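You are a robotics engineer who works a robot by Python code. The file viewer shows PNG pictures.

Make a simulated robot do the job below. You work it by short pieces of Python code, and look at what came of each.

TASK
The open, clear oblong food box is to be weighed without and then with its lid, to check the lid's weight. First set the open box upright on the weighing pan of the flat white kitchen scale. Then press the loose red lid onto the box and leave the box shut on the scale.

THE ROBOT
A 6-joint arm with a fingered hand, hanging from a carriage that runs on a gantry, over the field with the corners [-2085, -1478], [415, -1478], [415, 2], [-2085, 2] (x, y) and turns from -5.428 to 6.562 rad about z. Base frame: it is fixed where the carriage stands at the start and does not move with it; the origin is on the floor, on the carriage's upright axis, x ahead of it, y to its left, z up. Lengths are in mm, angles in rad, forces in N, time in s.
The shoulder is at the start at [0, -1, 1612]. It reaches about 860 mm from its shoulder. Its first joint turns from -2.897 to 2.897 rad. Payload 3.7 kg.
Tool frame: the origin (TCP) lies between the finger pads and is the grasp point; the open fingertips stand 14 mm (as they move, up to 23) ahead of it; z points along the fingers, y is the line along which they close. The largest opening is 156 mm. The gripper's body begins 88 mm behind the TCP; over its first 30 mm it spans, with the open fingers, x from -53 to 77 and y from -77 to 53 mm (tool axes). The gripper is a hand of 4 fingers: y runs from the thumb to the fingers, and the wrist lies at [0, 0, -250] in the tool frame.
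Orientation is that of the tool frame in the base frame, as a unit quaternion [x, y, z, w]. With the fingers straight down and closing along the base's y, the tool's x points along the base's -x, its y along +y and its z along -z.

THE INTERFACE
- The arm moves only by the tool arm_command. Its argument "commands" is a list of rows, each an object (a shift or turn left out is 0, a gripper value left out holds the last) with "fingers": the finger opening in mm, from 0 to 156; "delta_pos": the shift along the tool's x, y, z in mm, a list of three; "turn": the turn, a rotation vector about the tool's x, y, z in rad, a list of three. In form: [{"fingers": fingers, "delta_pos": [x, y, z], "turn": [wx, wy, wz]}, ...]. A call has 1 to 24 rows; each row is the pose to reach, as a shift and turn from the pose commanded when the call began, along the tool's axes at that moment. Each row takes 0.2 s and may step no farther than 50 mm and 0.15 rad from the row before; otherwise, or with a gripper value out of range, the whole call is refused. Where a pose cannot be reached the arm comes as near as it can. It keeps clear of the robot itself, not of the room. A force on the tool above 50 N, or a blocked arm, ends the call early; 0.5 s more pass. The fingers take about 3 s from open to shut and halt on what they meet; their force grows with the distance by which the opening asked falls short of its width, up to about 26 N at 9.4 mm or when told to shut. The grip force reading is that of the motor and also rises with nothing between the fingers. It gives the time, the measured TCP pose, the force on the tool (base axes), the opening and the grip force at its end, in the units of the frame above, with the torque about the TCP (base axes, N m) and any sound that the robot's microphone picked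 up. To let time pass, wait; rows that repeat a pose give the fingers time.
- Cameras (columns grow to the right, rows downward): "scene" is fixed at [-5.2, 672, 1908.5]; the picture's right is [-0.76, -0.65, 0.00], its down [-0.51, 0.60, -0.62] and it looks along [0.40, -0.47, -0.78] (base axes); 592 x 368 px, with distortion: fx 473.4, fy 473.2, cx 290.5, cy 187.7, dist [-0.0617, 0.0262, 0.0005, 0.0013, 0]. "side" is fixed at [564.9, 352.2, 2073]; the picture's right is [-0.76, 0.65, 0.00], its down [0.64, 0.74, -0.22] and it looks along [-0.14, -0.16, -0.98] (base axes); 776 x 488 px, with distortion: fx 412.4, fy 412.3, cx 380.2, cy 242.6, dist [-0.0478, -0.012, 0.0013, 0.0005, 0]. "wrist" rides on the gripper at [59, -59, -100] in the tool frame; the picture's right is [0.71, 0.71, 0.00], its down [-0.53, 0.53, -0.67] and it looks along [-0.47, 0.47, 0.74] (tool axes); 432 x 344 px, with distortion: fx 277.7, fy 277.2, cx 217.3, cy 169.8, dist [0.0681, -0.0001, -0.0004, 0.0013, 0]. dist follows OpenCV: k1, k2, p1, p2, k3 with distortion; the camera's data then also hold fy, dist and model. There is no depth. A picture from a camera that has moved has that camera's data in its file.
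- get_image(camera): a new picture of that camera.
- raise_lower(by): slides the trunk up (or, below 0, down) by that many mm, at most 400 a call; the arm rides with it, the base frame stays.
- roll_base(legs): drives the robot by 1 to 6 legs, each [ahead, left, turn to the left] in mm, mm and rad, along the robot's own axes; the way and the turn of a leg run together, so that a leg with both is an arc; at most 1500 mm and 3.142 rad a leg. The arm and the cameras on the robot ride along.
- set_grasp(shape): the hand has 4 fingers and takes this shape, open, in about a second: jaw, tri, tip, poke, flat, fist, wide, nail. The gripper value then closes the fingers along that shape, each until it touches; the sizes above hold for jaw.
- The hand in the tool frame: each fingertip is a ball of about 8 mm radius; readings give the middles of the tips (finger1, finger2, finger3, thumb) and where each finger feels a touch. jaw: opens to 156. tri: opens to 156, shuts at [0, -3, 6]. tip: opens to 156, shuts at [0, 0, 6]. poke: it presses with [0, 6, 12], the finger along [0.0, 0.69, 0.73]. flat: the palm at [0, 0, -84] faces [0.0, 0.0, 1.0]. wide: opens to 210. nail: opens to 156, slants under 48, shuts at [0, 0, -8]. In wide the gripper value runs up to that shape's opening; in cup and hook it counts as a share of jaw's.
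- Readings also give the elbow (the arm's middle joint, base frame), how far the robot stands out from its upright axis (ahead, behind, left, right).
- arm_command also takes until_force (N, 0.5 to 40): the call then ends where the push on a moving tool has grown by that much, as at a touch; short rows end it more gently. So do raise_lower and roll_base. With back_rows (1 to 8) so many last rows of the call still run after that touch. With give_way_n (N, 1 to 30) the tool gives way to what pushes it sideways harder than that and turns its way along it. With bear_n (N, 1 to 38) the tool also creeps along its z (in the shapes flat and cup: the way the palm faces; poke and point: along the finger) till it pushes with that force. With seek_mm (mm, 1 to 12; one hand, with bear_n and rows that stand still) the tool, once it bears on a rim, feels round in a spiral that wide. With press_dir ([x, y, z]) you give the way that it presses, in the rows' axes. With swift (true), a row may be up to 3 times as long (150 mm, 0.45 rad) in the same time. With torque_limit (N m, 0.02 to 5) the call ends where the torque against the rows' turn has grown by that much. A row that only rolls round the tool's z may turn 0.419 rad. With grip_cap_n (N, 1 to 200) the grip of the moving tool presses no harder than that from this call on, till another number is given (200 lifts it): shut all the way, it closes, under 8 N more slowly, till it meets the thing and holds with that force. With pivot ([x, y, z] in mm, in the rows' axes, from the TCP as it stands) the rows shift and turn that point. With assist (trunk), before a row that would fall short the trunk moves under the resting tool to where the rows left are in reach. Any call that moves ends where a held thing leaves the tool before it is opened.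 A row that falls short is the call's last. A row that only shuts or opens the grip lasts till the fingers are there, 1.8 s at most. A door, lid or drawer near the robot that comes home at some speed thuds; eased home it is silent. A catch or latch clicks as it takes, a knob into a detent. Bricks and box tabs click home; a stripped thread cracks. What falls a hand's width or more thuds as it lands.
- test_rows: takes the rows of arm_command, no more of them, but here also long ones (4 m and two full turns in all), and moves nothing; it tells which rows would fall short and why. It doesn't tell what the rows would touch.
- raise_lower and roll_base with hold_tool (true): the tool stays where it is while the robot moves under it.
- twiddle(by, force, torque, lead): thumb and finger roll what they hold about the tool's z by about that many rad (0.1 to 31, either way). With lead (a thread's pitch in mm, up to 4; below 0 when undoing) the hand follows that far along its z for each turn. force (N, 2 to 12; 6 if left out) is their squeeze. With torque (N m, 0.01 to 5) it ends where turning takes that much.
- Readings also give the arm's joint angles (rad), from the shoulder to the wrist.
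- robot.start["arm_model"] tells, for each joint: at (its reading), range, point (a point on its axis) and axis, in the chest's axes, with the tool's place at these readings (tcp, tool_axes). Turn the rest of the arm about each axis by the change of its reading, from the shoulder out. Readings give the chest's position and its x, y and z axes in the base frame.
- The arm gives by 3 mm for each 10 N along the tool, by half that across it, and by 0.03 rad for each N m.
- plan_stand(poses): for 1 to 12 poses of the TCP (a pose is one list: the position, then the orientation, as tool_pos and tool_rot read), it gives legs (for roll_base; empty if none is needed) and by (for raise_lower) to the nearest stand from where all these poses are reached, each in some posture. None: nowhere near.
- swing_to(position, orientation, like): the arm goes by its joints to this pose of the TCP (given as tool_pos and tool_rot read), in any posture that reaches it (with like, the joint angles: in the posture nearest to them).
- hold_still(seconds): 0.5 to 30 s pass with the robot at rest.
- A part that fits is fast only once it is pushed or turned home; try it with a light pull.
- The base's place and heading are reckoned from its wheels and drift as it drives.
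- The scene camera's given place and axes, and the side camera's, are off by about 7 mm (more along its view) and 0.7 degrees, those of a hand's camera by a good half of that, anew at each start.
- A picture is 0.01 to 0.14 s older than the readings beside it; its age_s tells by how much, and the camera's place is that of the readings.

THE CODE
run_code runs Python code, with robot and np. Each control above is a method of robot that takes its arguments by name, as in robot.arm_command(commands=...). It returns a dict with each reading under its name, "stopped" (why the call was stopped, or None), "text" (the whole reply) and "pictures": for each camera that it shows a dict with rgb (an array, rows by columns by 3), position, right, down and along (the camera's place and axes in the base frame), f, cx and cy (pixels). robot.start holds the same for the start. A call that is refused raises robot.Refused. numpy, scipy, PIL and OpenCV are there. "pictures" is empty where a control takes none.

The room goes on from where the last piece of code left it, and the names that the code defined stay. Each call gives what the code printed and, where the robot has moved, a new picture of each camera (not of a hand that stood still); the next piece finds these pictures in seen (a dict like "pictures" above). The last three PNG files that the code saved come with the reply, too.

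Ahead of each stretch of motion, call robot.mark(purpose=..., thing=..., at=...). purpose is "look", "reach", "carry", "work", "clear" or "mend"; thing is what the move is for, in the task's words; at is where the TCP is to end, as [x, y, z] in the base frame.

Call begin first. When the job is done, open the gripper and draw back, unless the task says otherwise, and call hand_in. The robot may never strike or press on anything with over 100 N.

Request:
begin()

```text
The code runs in /workdir/runs/start0.
time: 0.0
tool_pos: [405.0, -275.4, 1191.1]
tool_rot: [-0.001, 1.0, 0.0, 0.0]
wrist_force: [-0.6, 0.6, 0.0]
wrist_torque: [-0.01, -0.01, -0.02]
opening: 156.0
grasp_force: 0.0
shape: jaw
fingertips: [[85.7, -0.1, 6.1], [-0.1, 86.0, 5.3], [-86.2, -0.4, 6.2], [-0.2, -85.7, 5.7]]
joint angles: [0.595, 0.649, 0.0, 1.347, 0.0, -1.997, -2.166]
elbow: [194.8, -133.4, 1361.6]
trunk travel left (down, up): [-679.0, 0.0]
robot x, y, heading: [-1.5, 0.6, -0.002]
stands out: [500.0, 94.0, 94.0, 369.0]
chest position: [-0.4, -1.0, 1612.4]
chest axes: [[1.0, 0.0, 0.0], [0.0, 1.0, 0.0], [0.0, 0.0, 1.0]]
at 0 s; pictures: scene, wrist, side
```

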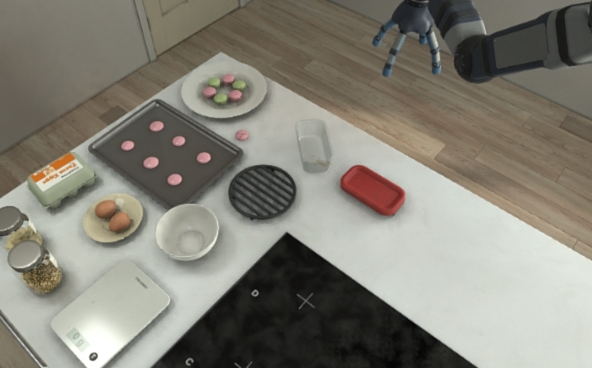

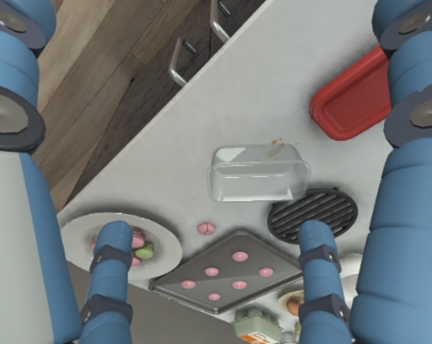

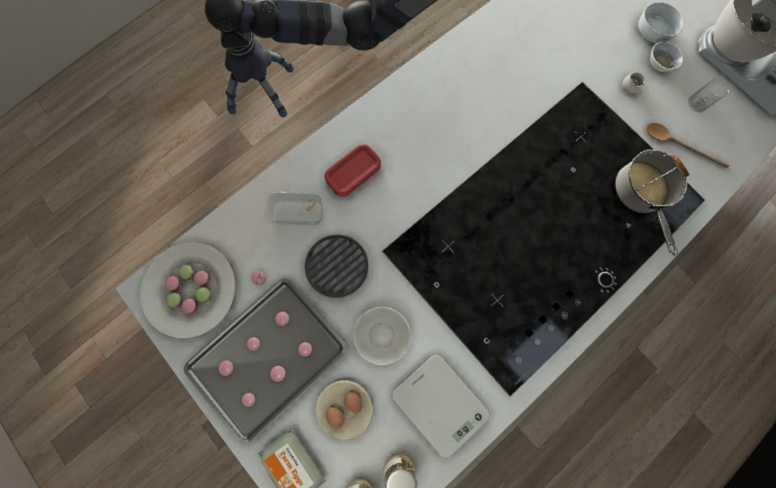

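```python
import numpy as np, cv2
from PIL import Image
print(robot.start.keys())
for k,v in robot.start.items():
    if k not in('pictures','text'): print(k, v)
for c,p in robot.start['pictures'].items():
    print(c,{k:v for k,v in p.items() if k!='rgb'}, p['rgb'].shape)
P0=robot.start['pictures']
def crop(p,x0,y0,x1,y1,s,name):
    im=Image.fromarray(p['rgb']).crop((x0,y0,x1,y1)).resize(((x1-x0)*s,(y1-y0)*s),Image.BICUBIC)
    im.save(name)
crop(P0['scene'],270,100,430,230,6,'a.png')
crop(P0['side'],250,130,400,240,6,'b.png')
crop(P0['wrist'],180,30,432,230,4,'c.png')
```

```text
dict_keys(['stopped', 'text', 'time', 'tool_pos', 'tool_rot', 'wrist_force', 'wrist_torque', 'opening', 'grasp_force', 'shape', 'fingertips', 'joint angles', 'elbow', 'trunk travel left (down, up)', 'robot x, y, heading', 'stands out', 'chest position', 'chest axes', 'pictures', 'arm_model'])
stopped None
time 0.0
tool_pos [405.0, -275.4, 1191.1]
tool_rot [-0.001, 1.0, 0.0, 0.0]
wrist_force [-0.6, 0.6, 0.0]
wrist_torque [-0.01, -0.01, -0.02]
opening 156.0
grasp_force 0.0
shape jaw
fingertips [[85.7, -0.1, 6.1], [-0.1, 86.0, 5.3], [-86.2, -0.4, 6.2], [-0.2, -85.7, 5.7]]
joint angles [0.595, 0.649, 0.0, 1.347, 0.0, -1.997, -2.166]
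elbow [194.8, -133.4, 1361.6]
trunk travel left (down, up) [-679.0, 0.0]
robot x, y, heading [-1.5, 0.6, -0.002]
stands out [500.0, 94.0, 94.0, 369.0]
chest position [-0.4, -1.0, 1612.4]
chest axes [[1.0, 0.0, 0.0], [0.0, 1.0, 0.0], [0.0, 0.0, 1.0]]
arm_model {'at': [0.59568, 0.64944, 0.0, 1.34809, -0.00017, -1.99753, -2.1663], 'range': [[-2.86234, 2.86234], [-1.15192, 2.16421], [0.0, 0.0], [0.03491, 2.56563], [-1.46608, 1.46608], [-2.00713, 2.00713], [-3.00197, 3.00197]], 'point': [[0.0, 0.0, 98.4], [0.0, 0.0, 0.0], [51.0, -34.5, -81.1], [193.1, -130.8, -249.0], [350.1, -237.3, -201.3], [405.2, -274.6, -171.1], [405.2, -274.6, -241.1]], 'axis': [[0.0, 0.0, -1.0], [-0.561, -0.8278, 0.0], [0.0, 0.0, 0.0], [-0.561, -0.8278, 0.0], [0.3427, -0.2322, -0.9103], [-0.5609, -0.8279, 0.0001], [0.0, -0.0001, -1.0]], 'slides': [False, False, False, False, False, False, False], 'tcp': [405.2, -274.6, -421.4], 'tool_axes': [[-1.0, 0.0, 0.0], [0.0, 1.0, -0.0001], [0.0, -0.0001, -1.0]]}
scene {'position': array([  -5.2,  672. , 1908.5]), 'right': array([-0.7636, -0.6457,  0.    ]), 'down': array([-0.5066,  0.5991, -0.62  ]), 'along': array([ 0.4003, -0.4734, -0.7846]), 'f': 473.4, 'cx': 290.5, 'cy': 187.7, 'fy': 473.2, 'dist': array([-0.0617,  0.0262,  0.0005,  0.0013,  0.    ]), 'model': 'radial', 'age_s': 0.113} (368, 592, 3)
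wrist {'position': array([ 346. , -334.6, 1290.5]), 'right': array([-0.7081,  0.7061, -0.    ]), 'down': array([0.5257, 0.5272, 0.6677]), 'along': array([ 0.4715,  0.4728, -0.7445]), 'f': 277.7, 'cx': 217.3, 'cy': 169.8, 'fy': 277.2, 'dist': array([ 0.0681, -0.0001, -0.0004,  0.0013,  0.    ]), 'model': 'radial', 'age_s': 0.11} (344, 432, 3)
side {'position': array([ 564.9,  352.2, 2073. ]), 'right': array([-0.7591,  0.651 ,  0.    ]), 'down': array([ 0.6355,  0.7411, -0.2165]), 'along': array([-0.141 , -0.1644, -0.9763]), 'f': 412.4, 'cx': 380.2, 'cy': 242.6, 'fy': 412.3, 'dist': array([-0.0478, -0.012 ,  0.0013,  0.0005,  0.    ]), 'model': 'radial', 'age_s': 0.088} (488, 776, 3)
at 0 s; pictures: a.png, b.png, c.png
```

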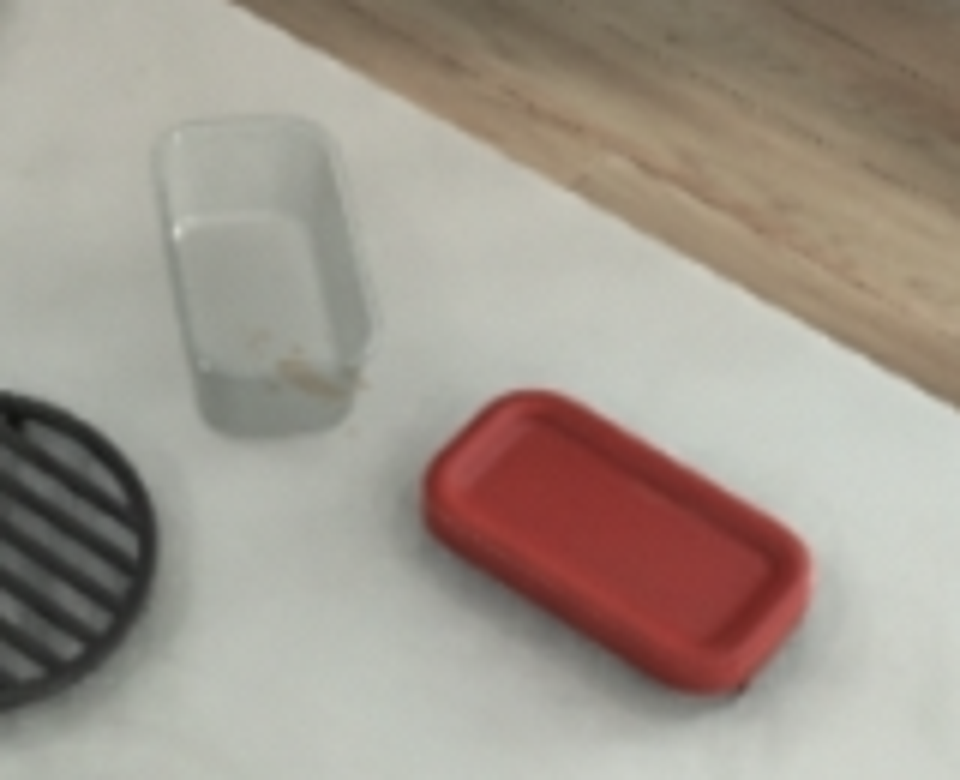

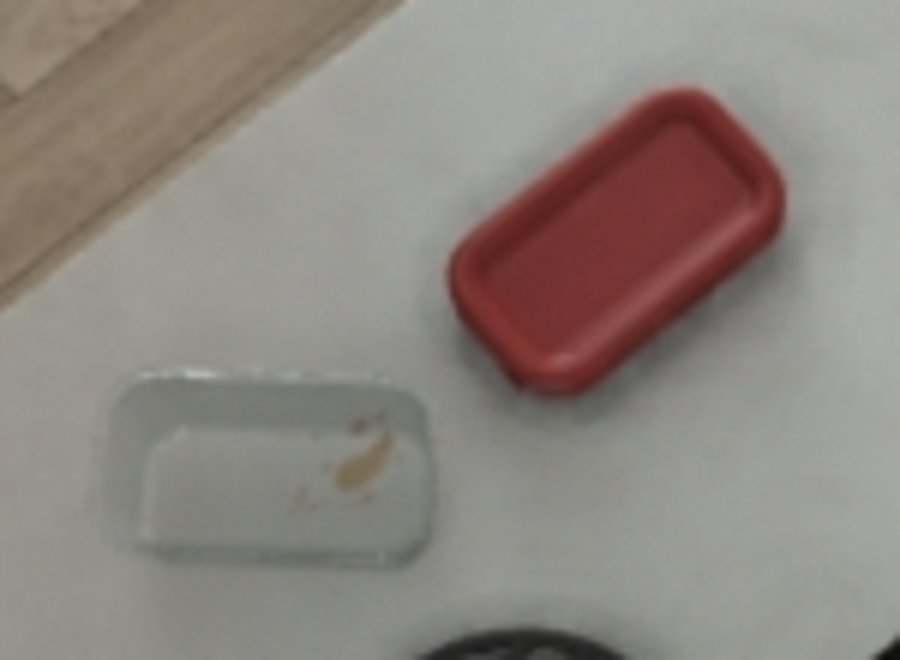

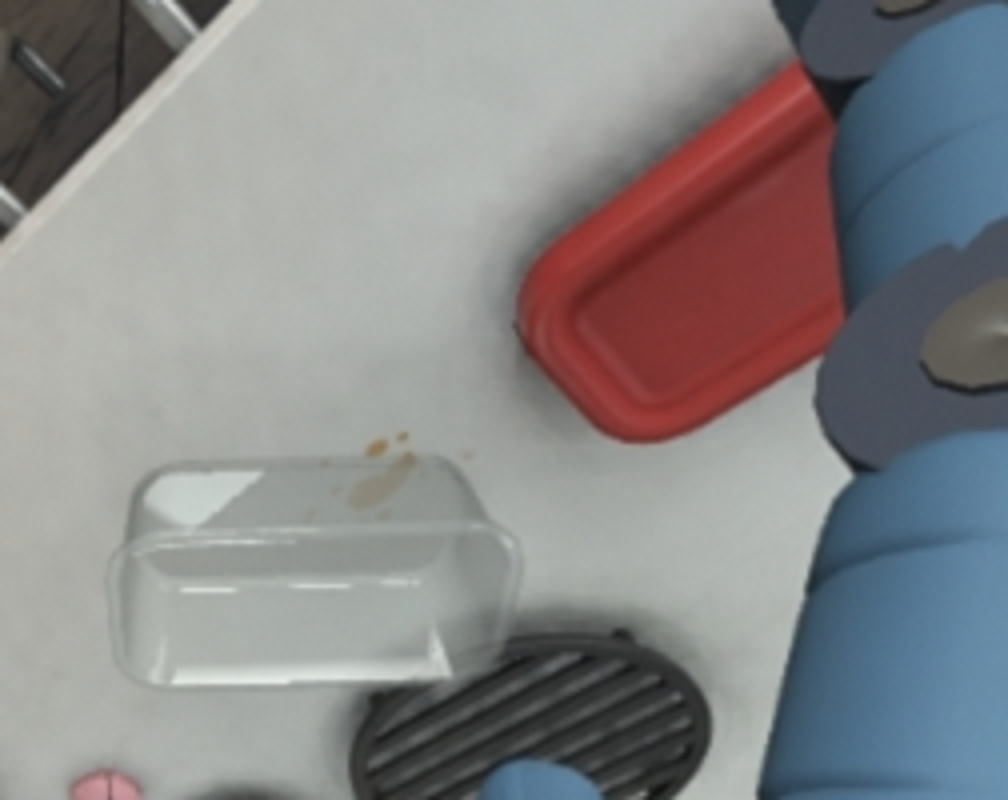

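```python
from scipy.spatial.transform import Rotation as Rot
from scipy.optimize import least_squares
from PIL import ImageDraw
def K(p): return np.array([[p['f'],0,p['cx']],[0,p['fy'],p['cy']],[0,0,1.]])
def Rm(p): return np.array([p['right'],p['down'],p['along']])
def proj(p,X):
    X=np.atleast_2d(np.array(X,float)); Xc=(X-p['position'])@Rm(p).T
    uv,_=cv2.projectPoints(Xc,np.zeros(3),np.zeros(3),K(p),np.array(p['dist'],float))
    return uv[:,0,:]
def ray(p,uv):
    n=cv2.undistortPoints(np.array([[uv]],float),K(p),np.array(p['dist'],float))[0,0]
    d=Rm(p).T@np.array([n[0],n[1],1.]); return d/np.linalg.norm(d)
def onz(p,uv,z):
    d=ray(p,uv); return p['position']+d*(z-p['position'][2])/d[2]
def tri(obs):
    A=np.zeros((3,3));b=np.zeros(3)
    for p,uv in obs:
        d=ray(p,uv);M=np.eye(3)-np.outer(d,d);A+=M;b+=M@p['position']
    X=np.linalg.solve(A,b)
    return X,[np.round(proj(p,X)[0]-uv,1) for p,uv in obs]
def grab(cam,n=6):
    ims=[];
    for i in range(n):
        r=robot.get_image(camera=cam); p=r['pictures'][cam]; ims.append(p['rgb'].astype(float))
    q=dict(p); q['rgb']=np.clip(np.mean(ims,0)+.5,0,255).astype(np.uint8); q['std']=np.std(ims,0).mean()
    return q
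A0={c:grab(c) for c in ('scene','side','wrist')}
print({c:A0[c]['std'] for c in A0})
def gcrop(p,x0,y0,x1,y1,s,name,step=10,gain=None,pts=None,lines=None):
    a=p['rgb']
    if gain is not None:
        a=np.clip((a.astype(float)-gain[0])*255/(gain[1]-gain[0]),0,255).astype(np.uint8)
    im=Image.fromarray(a).crop((x0,y0,x1,y1)).resize(((x1-x0)*s,(y1-y0)*s),Image.BICUBIC)
    d=ImageDraw.Draw(im)
    f=lambda u,v:((u-x0+.5)*s,(v-y0+.5)*s)
    if step:
        for u in range((x0//step+1)*step,x1,step):
            x,_=f(u,0); d.line([(x,0),(x,8)],fill=(255,255,0)); d.text((x+2,8),str(u),fill=(255,255,0))
        for v in range((y0//step+1)*step,y1,step):
            _,y=f(0,v); d.line([(0,y),(8,y)],fill=(255,255,0)); d.text((10,y-5),str(v),fill=(255,255,0))
    if pts is not None:
        for u,v in pts:
            x,y=f(u,v); d.ellipse([x-2,y-2,x+2,y+2],fill=(0,255,255))
    if lines is not None:
        cols=[(0,255,255),(255,255,0),(255,0,255),(0,255,0)]
        for i,L in enumerate(lines):
            d.line([f(u,v) for u,v in L],fill=cols[i%4],width=1)
    im.save(name)
gcrop(A0['scene'],0,0,592,368,2,'a.png',step=50)
gcrop(A0['side'],100,0,620,488,2,'b.png',step=50)
gcrop(A0['wrist'],0,0,432,344,3,'c.png',step=50)
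```

```text
{'scene': np.float64(0.6953688089067879), 'side': np.float64(0.6632380354106973), 'wrist': np.float64(3.707485600630472)}
at 0 s; pictures: a.png, b.png, c.png
```

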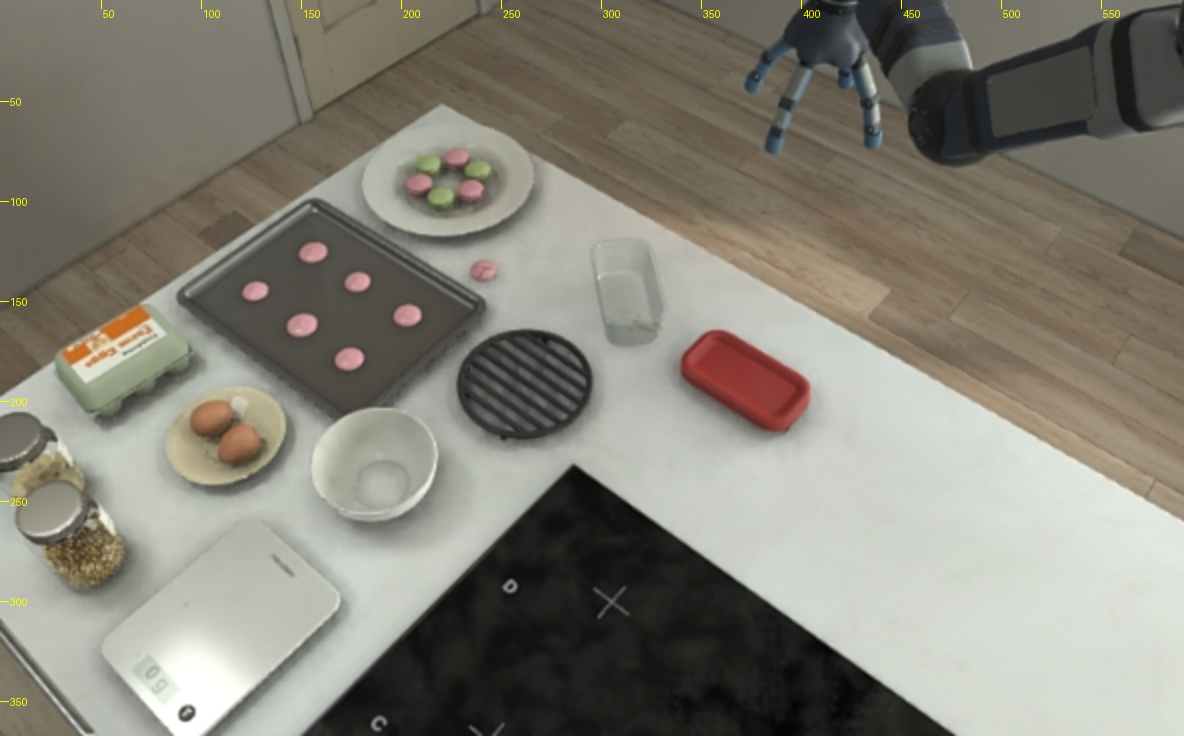

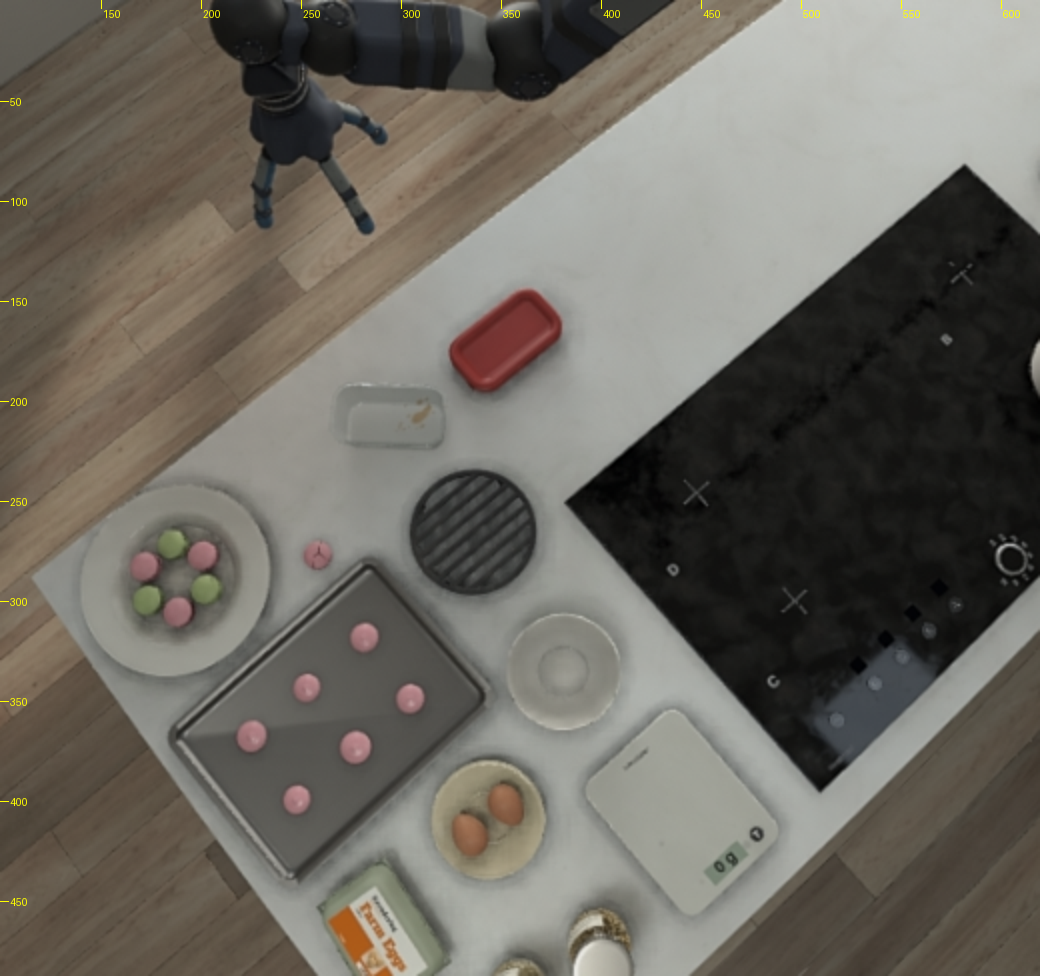

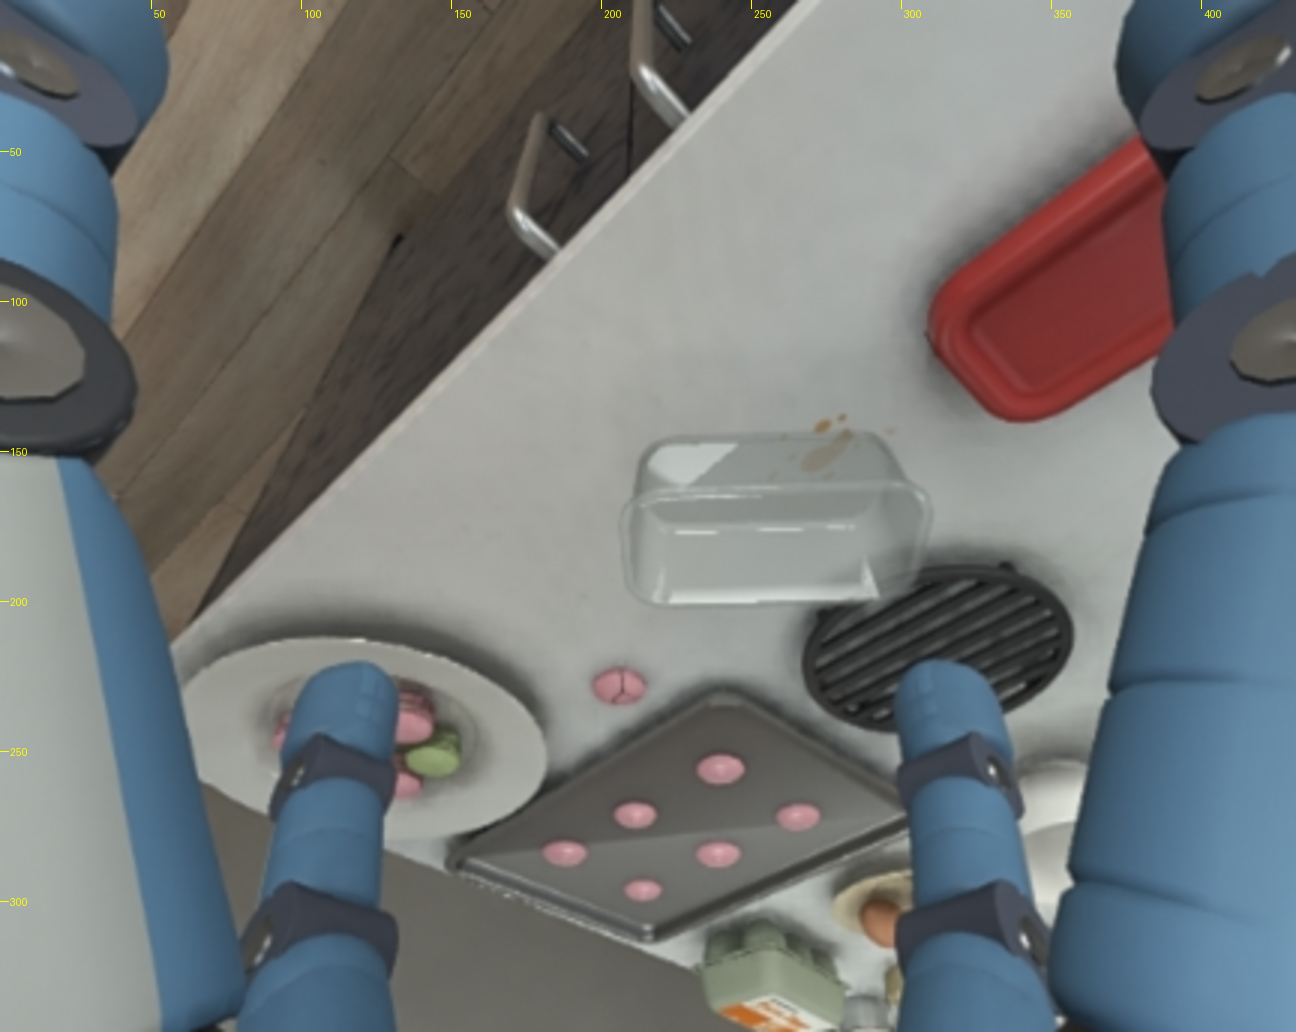

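```python
def pinks(p,th=25):
    a=p['rgb'].astype(float); m=((a[...,0]-a[...,1])>th)&(a[...,2]>a[...,1]-2)&(a[...,1]>70)
    n,l,st,c=cv2.connectedComponentsWithStats(m.astype(np.uint8))
    return [(np.round(c[i],2),st[i,4]) for i in range(1,n) if st[i,4]>25]
for c in A0: print(c,pinks(A0[c]))
gcrop(A0['scene'],360,10,460,90,10,'a.png')
gcrop(A0['side'],210,40,310,130,10,'b.png')
R0=Rot.from_quat(robot.start['tool_rot']); T0=np.array(robot.start['tool_pos'])
tips=T0+R0.apply(robot.start['fingertips']); print(tips)
for c in A0: print(c,proj(A0[c],tips))
gcrop(A0['side'],380,340,500,470,8,'c.png')
```

```text
scene [(array([227.76,  78.33]), np.int32(58)), (array([209.02,  91.28]), np.int32(64)), (array([235.09,  94.56]), np.int32(66)), (array([156.35, 125.84]), np.int32(105)), (array([241.61, 135.02]), np.int32(84)), (array([178.55, 140.7 ]), np.int32(91)), (array([127.25, 145.19]), np.int32(91)), (array([203.32, 157.4 ]), np.int32(108)), (array([150.8 , 162.16]), np.int32(133)), (array([174.29, 179.22]), np.int32(117))]
side [(array([201.03, 277.19]), np.int32(156)), (array([258.21, 276.99]), np.int32(136)), (array([171.84, 282.57]), np.int32(149)), (array([188.61, 305.49]), np.int32(156)), (array([281.79, 318.21]), np.int32(149)), (array([253. , 343.4]), np.int32(138)), (array([304.7, 348.7]), np.int32(145)), (array([225.35, 367.58]), np.int32(167)), (array([277.39, 373.17]), np.int32(186)), (array([248.  , 399.28]), np.int32(144))]
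wrist [(array([205.97, 228.34]), np.int32(157)), (array([137.52, 241.19]), np.int32(104)), (array([239.75, 255.84]), np.int32(110)), (array([135.16, 261.37]), np.int32(57)), (array([211.16, 271.05]), np.int32(82)), (array([265.63, 271.53]), np.int32(86)), (array([187.86, 283.81]), np.int32(80)), (array([238.95, 284.25]), np.int32(83)), (array([214.  , 296.27]), np.int32(56))]
[[ 319.3003714  -275.67139963 1185.        ]
 [ 404.92799997 -189.399972   1185.8       ]
 [ 491.2006276  -275.62759937 1184.9       ]
 [ 405.37139943 -361.0994286  1185.4       ]]
scene [[439.67706004  71.68893845]
 [390.98699413  73.82584671]
 [380.62541679  44.47723731]
 [426.37161235  42.42701708]]
side [[290.19486996  68.92994497]
 [283.6043168  112.72140944]
 [233.84679289 110.02090173]
 [242.01233425  66.46243431]]
wrist [[406.09487887   3.62234114]
 [315.35948561 230.30965565]
 [119.26431316 228.86505037]
 [ 28.7048408    5.45602189]]
at 0 s; pictures: a.png, b.png, c.png
```

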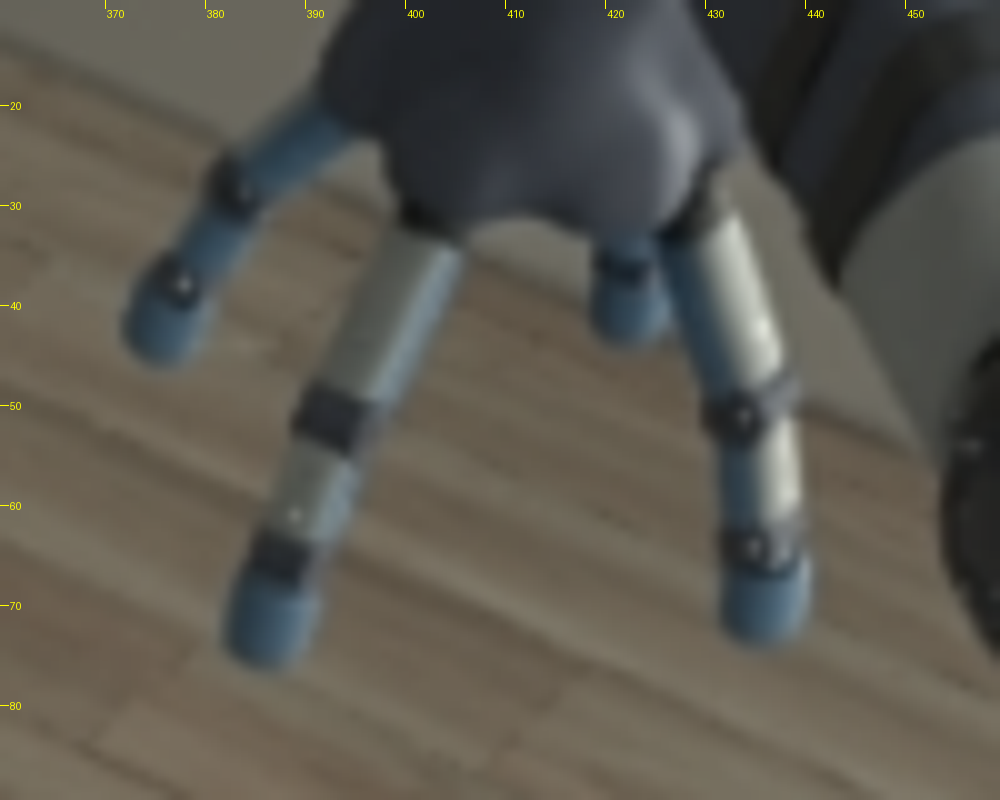

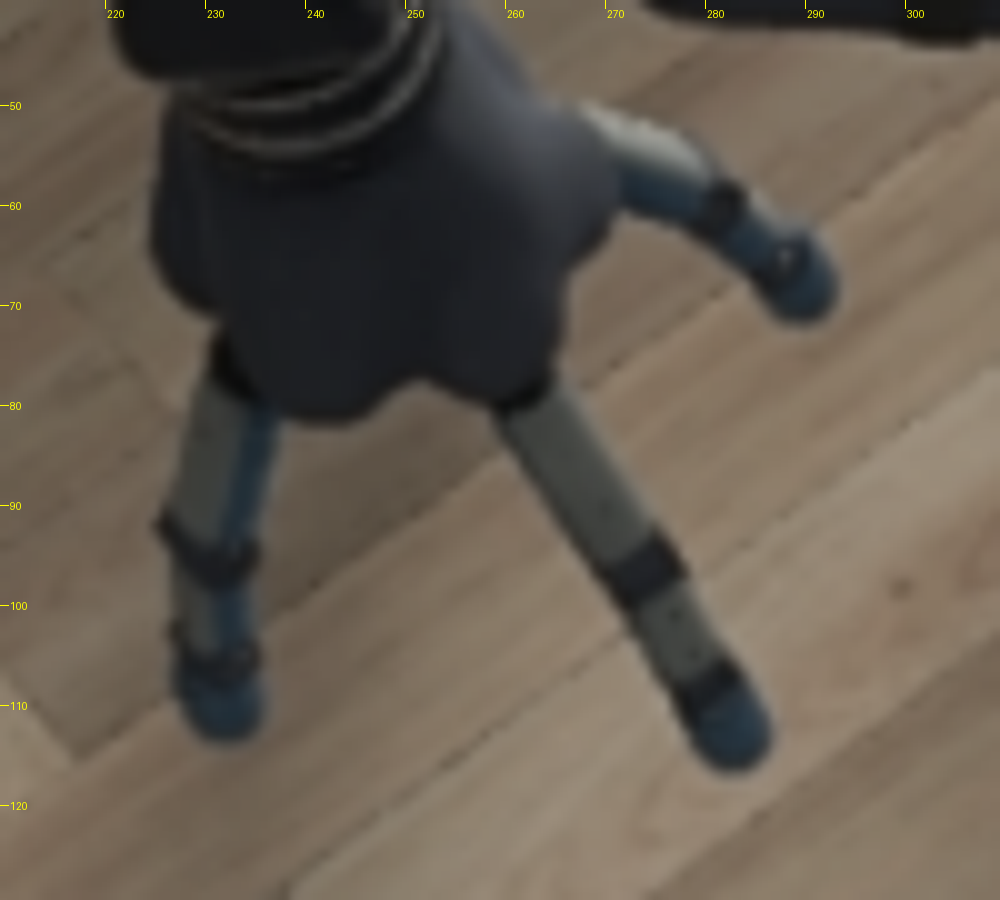

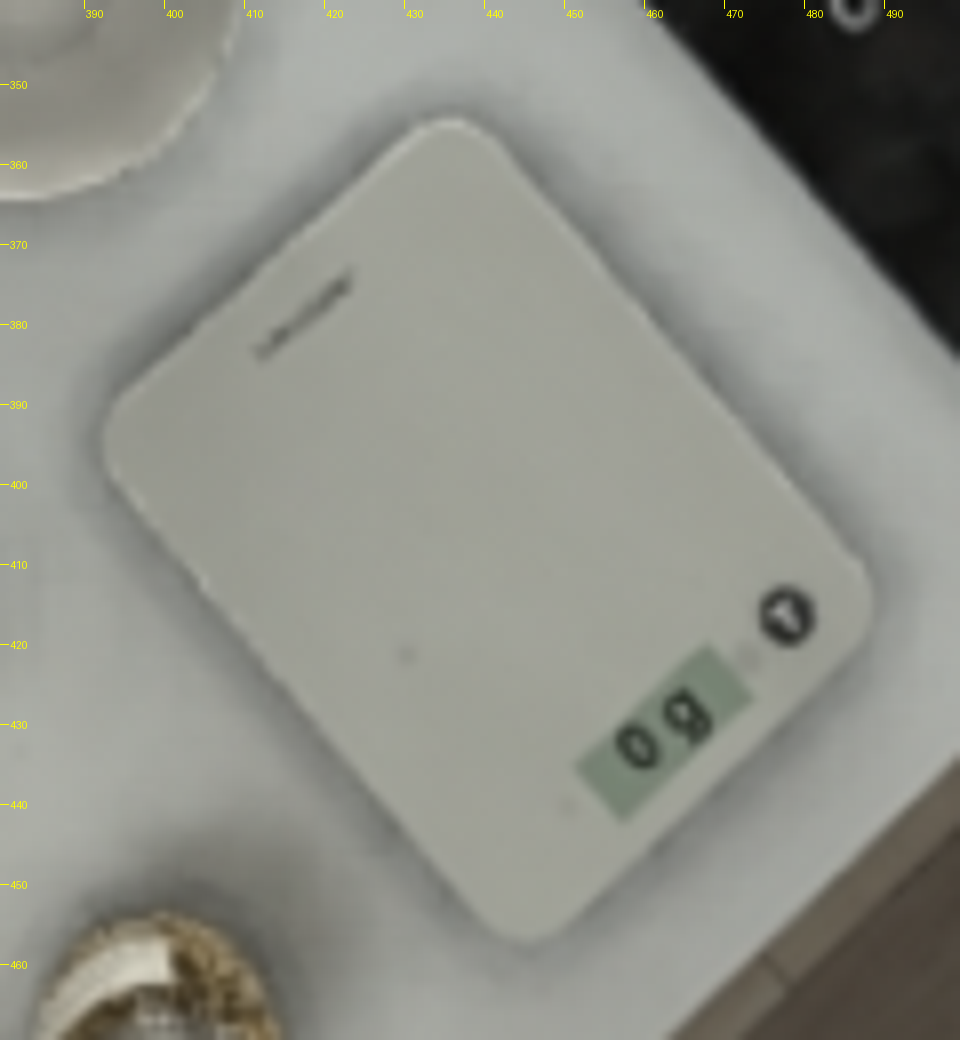

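```python
gcrop(A0['scene'],170,220,330,368,7,'a.png')
gcrop(A0['side'],370,225,520,355,7,'b.png')
gcrop(A0['scene'],40,250,180,368,8,'c.png')
```

```text
at 0 s; pictures: a.png, b.png, c.png
```

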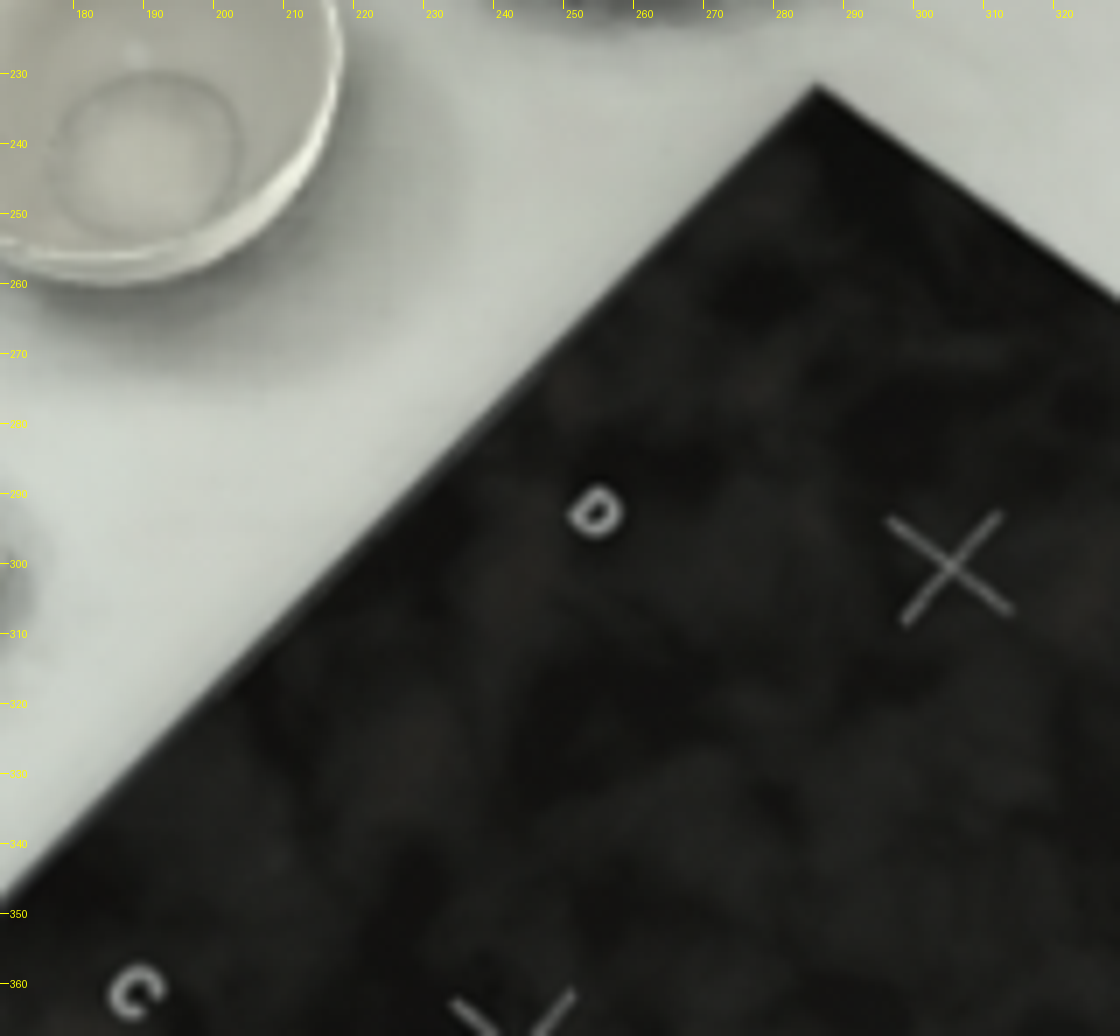

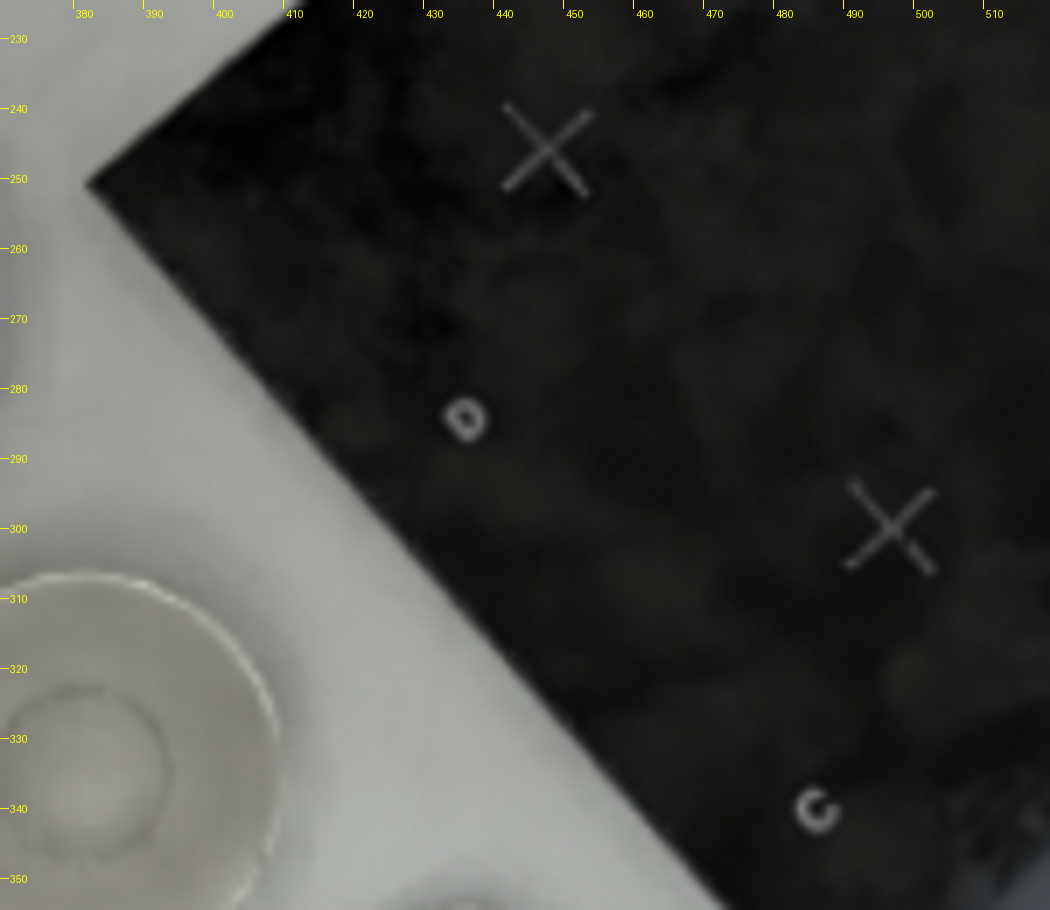

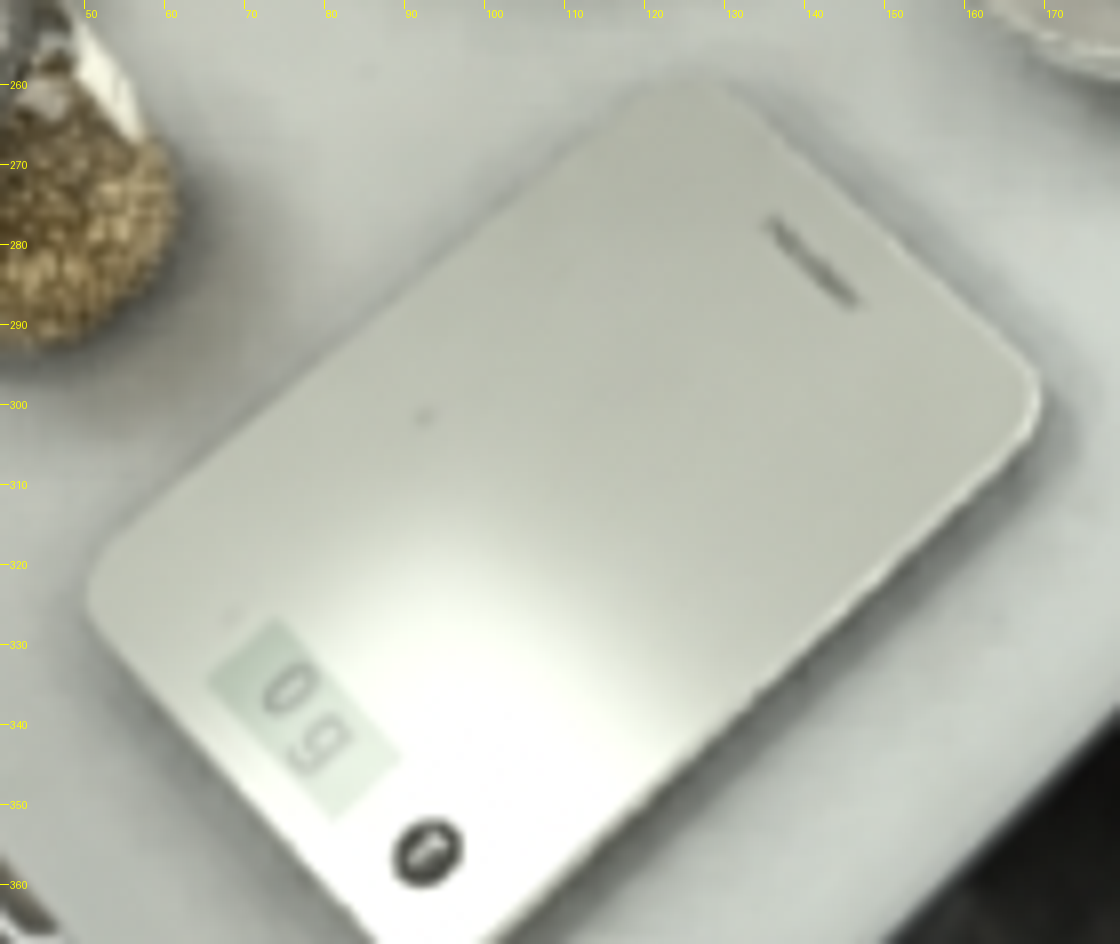

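```python
def adj(p,d):
    q=dict(p); R=Rm(p)
    # d: rotation vector (camera axes, rad) and shift (camera axes, mm)
    Rn=Rot.from_rotvec(d[:3]).as_matrix()@R
    u,_,vt=np.linalg.svd(Rn); Rn=u@vt
    q['right'],q['down'],q['along']=Rn; q['position']=p['position']+R.T@d[3:]
    return q
pics={'scene':A0['scene'],'side':A0['side'],'w0':A0['wrist']}
camof={'scene':'scene','side':'side','w0':'wrist'}
feat={
 'm0':{'scene':(241.61,135.02),'side':(258.21,276.99),'w0':(205.97,228.34)},
 'm1':{'scene':(203.32,157.4),'side':(281.79,318.21),'w0':(239.75,255.84)},
 'm2':{'scene':(178.55,140.7),'side':(253.0,343.4),'w0':(211.16,271.05)},
 'm3':{'scene':(156.35,125.84),'side':(225.35,367.58),'w0':(187.86,283.81)},
 'm4':{'scene':(174.29,179.22),'side':(304.7,348.7),'w0':(265.63,271.53)},
 'm5':{'scene':(150.8,162.16),'side':(277.39,373.17),'w0':(238.95,284.25)},
 'm6':{'scene':(127.25,145.19),'side':(248.0,399.28),'w0':(214.0,296.27)},
 'hc':{'scene':(286.2,231.3),'side':(381.5,250.8)},
 'hx':{'scene':(305.4,300.4),'side':(447.8,245.9)},
 'hD':{'scene':(254.6,292.6),'side':(436.0,284.4)},
 'hC':{'scene':(189.0,361.2),'side':(486.3,340.3)},
 'sT':{'scene':(92.9,356.0),'side':(477.8,416.5)},
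 'sd':{'scene':(92.4,301.6),'side':(430.3,421.3)},
 'sl':{'scene':(141.1,282.3),'side':(417.5,378.8)},
 'cc':{'scene':(221,51.3),'side':(115.6,288.5)},
 'st':{'scene':(320.9,162.6),'side':(310.0,207.0),'w0':(274.8,151.0)},
}
known=[('scene',tips[0],(435.6,70.2)),('scene',tips[1],(386.2,72.3)),('scene',tips[2],(375.6,42.2)),('scene',tips[3],(422.3,40.3)),
       ('side',tips[0],(289.4,68.2)),('side',tips[1],(282.6,112.8)),('side',tips[2],(231.9,109.8))]
planes=[['m1','m2','m3','m4','m5','m6'],['hc','hx','hD','hC'],['sT','sd','sl'],['cc','st']]
fsig={'st':1.5,'cc':0.8}
def BA(verbose=True):
    names=list(feat); X0=[tri([(pics[c],uv) for c,uv in feat[n].items()])[0] for n in names]
    cams=['scene','side','wrist']
    def un(x):
        D={c:x[6*i:6*i+6]*np.array([1e-3]*3+[1]*3) for i,c in enumerate(cams)}
        return D,dict(zip(names,x[18:].reshape(-1,3)))
    def res(x):
        D,X=un(x); Q={k:adj(p,D[camof[k]]) for k,p in pics.items()}; r=[]
        for n in names:
            for c,uv in feat[n].items(): r+=list((proj(Q[c],X[n])[0]-uv)/fsig.get(n,0.35))
        for c,P,uv in known: r+=list((proj(Q[c],P)[0]-uv)/0.6)
        for c in cams:
            s=0.55 if c=='wrist' else 1
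            r+=list(D[c][:3]/(0.007*s))+list(D[c][3:]/(np.array([4,4,7])*s))
        for pl in planes:
            z=np.array([X[n][2] for n in pl]); r+=list((z-z.mean())/0.7)
        return np.array(r)
    s=least_squares(res,np.r_[np.zeros(18),np.ravel(X0)],loss='soft_l1',f_scale=2)
    D,X=un(s.x); C=np.linalg.inv(s.jac.T@s.jac); sd=np.sqrt(np.diag(C))
    if verbose:
        print('cost',s.cost,len(s.fun))
        for c in cams: print(c,np.round(D[c],4))
        Q={k:adj(p,D[camof[k]]) for k,p in pics.items()}
        for i,n in enumerate(names): print(n,np.round(X[n],1),np.round(sd[18+3*i:21+3*i],1),[(c,np.round(proj(Q[c],X[n])[0]-uv,1).tolist()) for c,uv in feat[n].items()])
        for c,P,uv in known: print(c,np.round(proj(Q[c],P)[0]-uv,1))
    return D,X
D,X=BA()
```

```text
cost 5.710541335718186 127
scene [ 3.2000e-03 -8.0000e-03  4.0000e-04  3.0539e+00 -4.7520e-01  5.7324e+00]
side [ 9.0000e-04 -6.0000e-04 -2.5000e-03  5.4680e-01 -5.4040e-01  3.5367e+00]
wrist [-1.500e-03 -1.000e-03 -6.000e-04  3.167e-01 -7.835e-01 -5.520e-02]
m0 [723.4   9.1 914.8] [2.2 2.  2.9] [('scene', [0.1, -0.2]), ('side', [0.2, 0.1]), ('w0', [-0.1, -0.0])]
m1 [743.1 143.3 916.9] [2.4 2.2 3.2] [('scene', [0.1, -0.0]), ('side', [-0.0, 0.1]), ('w0', [0.0, -0.0])]
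m2 [845.5 145.  916.8] [2.8 2.4 3.3] [('scene', [-0.0, -0.1]), ('side', [-0.1, -0.0]), ('w0', [0.2, -0.1])]
m3 [942.1 147.1 916.9] [3.2 2.5 3.3] [('scene', [-0.0, 0.0]), ('side', [0.0, -0.0]), ('w0', [-0.1, 0.0])]
m4 [745.9 248.4 916.6] [2.5 2.5 3.3] [('scene', [0.1, -0.0]), ('side', [0.0, 0.0]), ('w0', [0.0, 0.1])]
m5 [842.5 250.4 916.8] [2.9 2.6 3.3] [('scene', [-0.0, 0.0]), ('side', [-0.0, -0.0]), ('w0', [0.0, 0.0])]
m6 [944.8 252.6 917. ] [3.3 2.8 3.4] [('scene', [0.1, 0.1]), ('side', [-0.0, 0.1]), ('w0', [-0.1, -0.0])]
hc [409.4 179.  914. ] [1.8 2.2 3. ] [('scene', [-0.1, -0.1]), ('side', [0.1, -0.1])]
hx [256.7 292.2 914.2] [2.1 2.5 3. ] [('scene', [0.1, 0.0]), ('side', [-0.0, 0.1])]
hD [356.9 351.8 914.2] [2.2 2.7 3. ] [('scene', [0.0, 0.0]), ('side', [-0.0, 0.0])]
hC [355.8 555.3 914.2] [2.7 3.4 3.1] [('scene', [-0.1, 0.1]), ('side', [-0.1, -0.1])]
sT [510.  680.2 928.8] [2.9 4.  3.4] [('scene', [-0.0, 0.0]), ('side', [-0.1, -0.0])]
sd [611.7 607.4 928.7] [2.9 3.7 3.4] [('scene', [0.0, -0.0]), ('side', [0.0, 0.0])]
sl [565.8 505.6 928.8] [2.6 3.3 3.4] [('scene', [0.0, -0.0]), ('side', [0.0, 0.0])]
cc [1059.7 -237.2  913.3] [4.4 3.9 4.2] [('scene', [-0.3, 0.2]), ('side', [-0.1, -0.3])]
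st [482.8 -57.  913.2] [2.6 2.8 4.2] [('scene', [-0.0, -0.3]), ('side', [0.2, 0.1]), ('w0', [0.0, -0.0])]
scene [-0.4 -0.2]
scene [ 0.2 -0.2]
scene [0.5 0.4]
scene [-0.3  0.4]
side [-0.5  0.1]
side [-0.2 -0.5]
side [ 0.6 -0.1]
at 0 s; pictures: none, as the robot has not moved
```

```python
Q0={c:adj(A0[c],D[c]) for c in A0}
gcrop(Q0['scene'],285,110,345,180,14,'a.png',step=5,gain=(120,210))
gcrop(Q0['side'],258,183,332,232,14,'b.png',step=5,gain=(100,180))
gcrop(Q0['wrist'],198,135,320,210,9,'c.png',step=5,gain=(100,220))
```

```text
at 0 s; pictures: a.png, b.png, c.png
```

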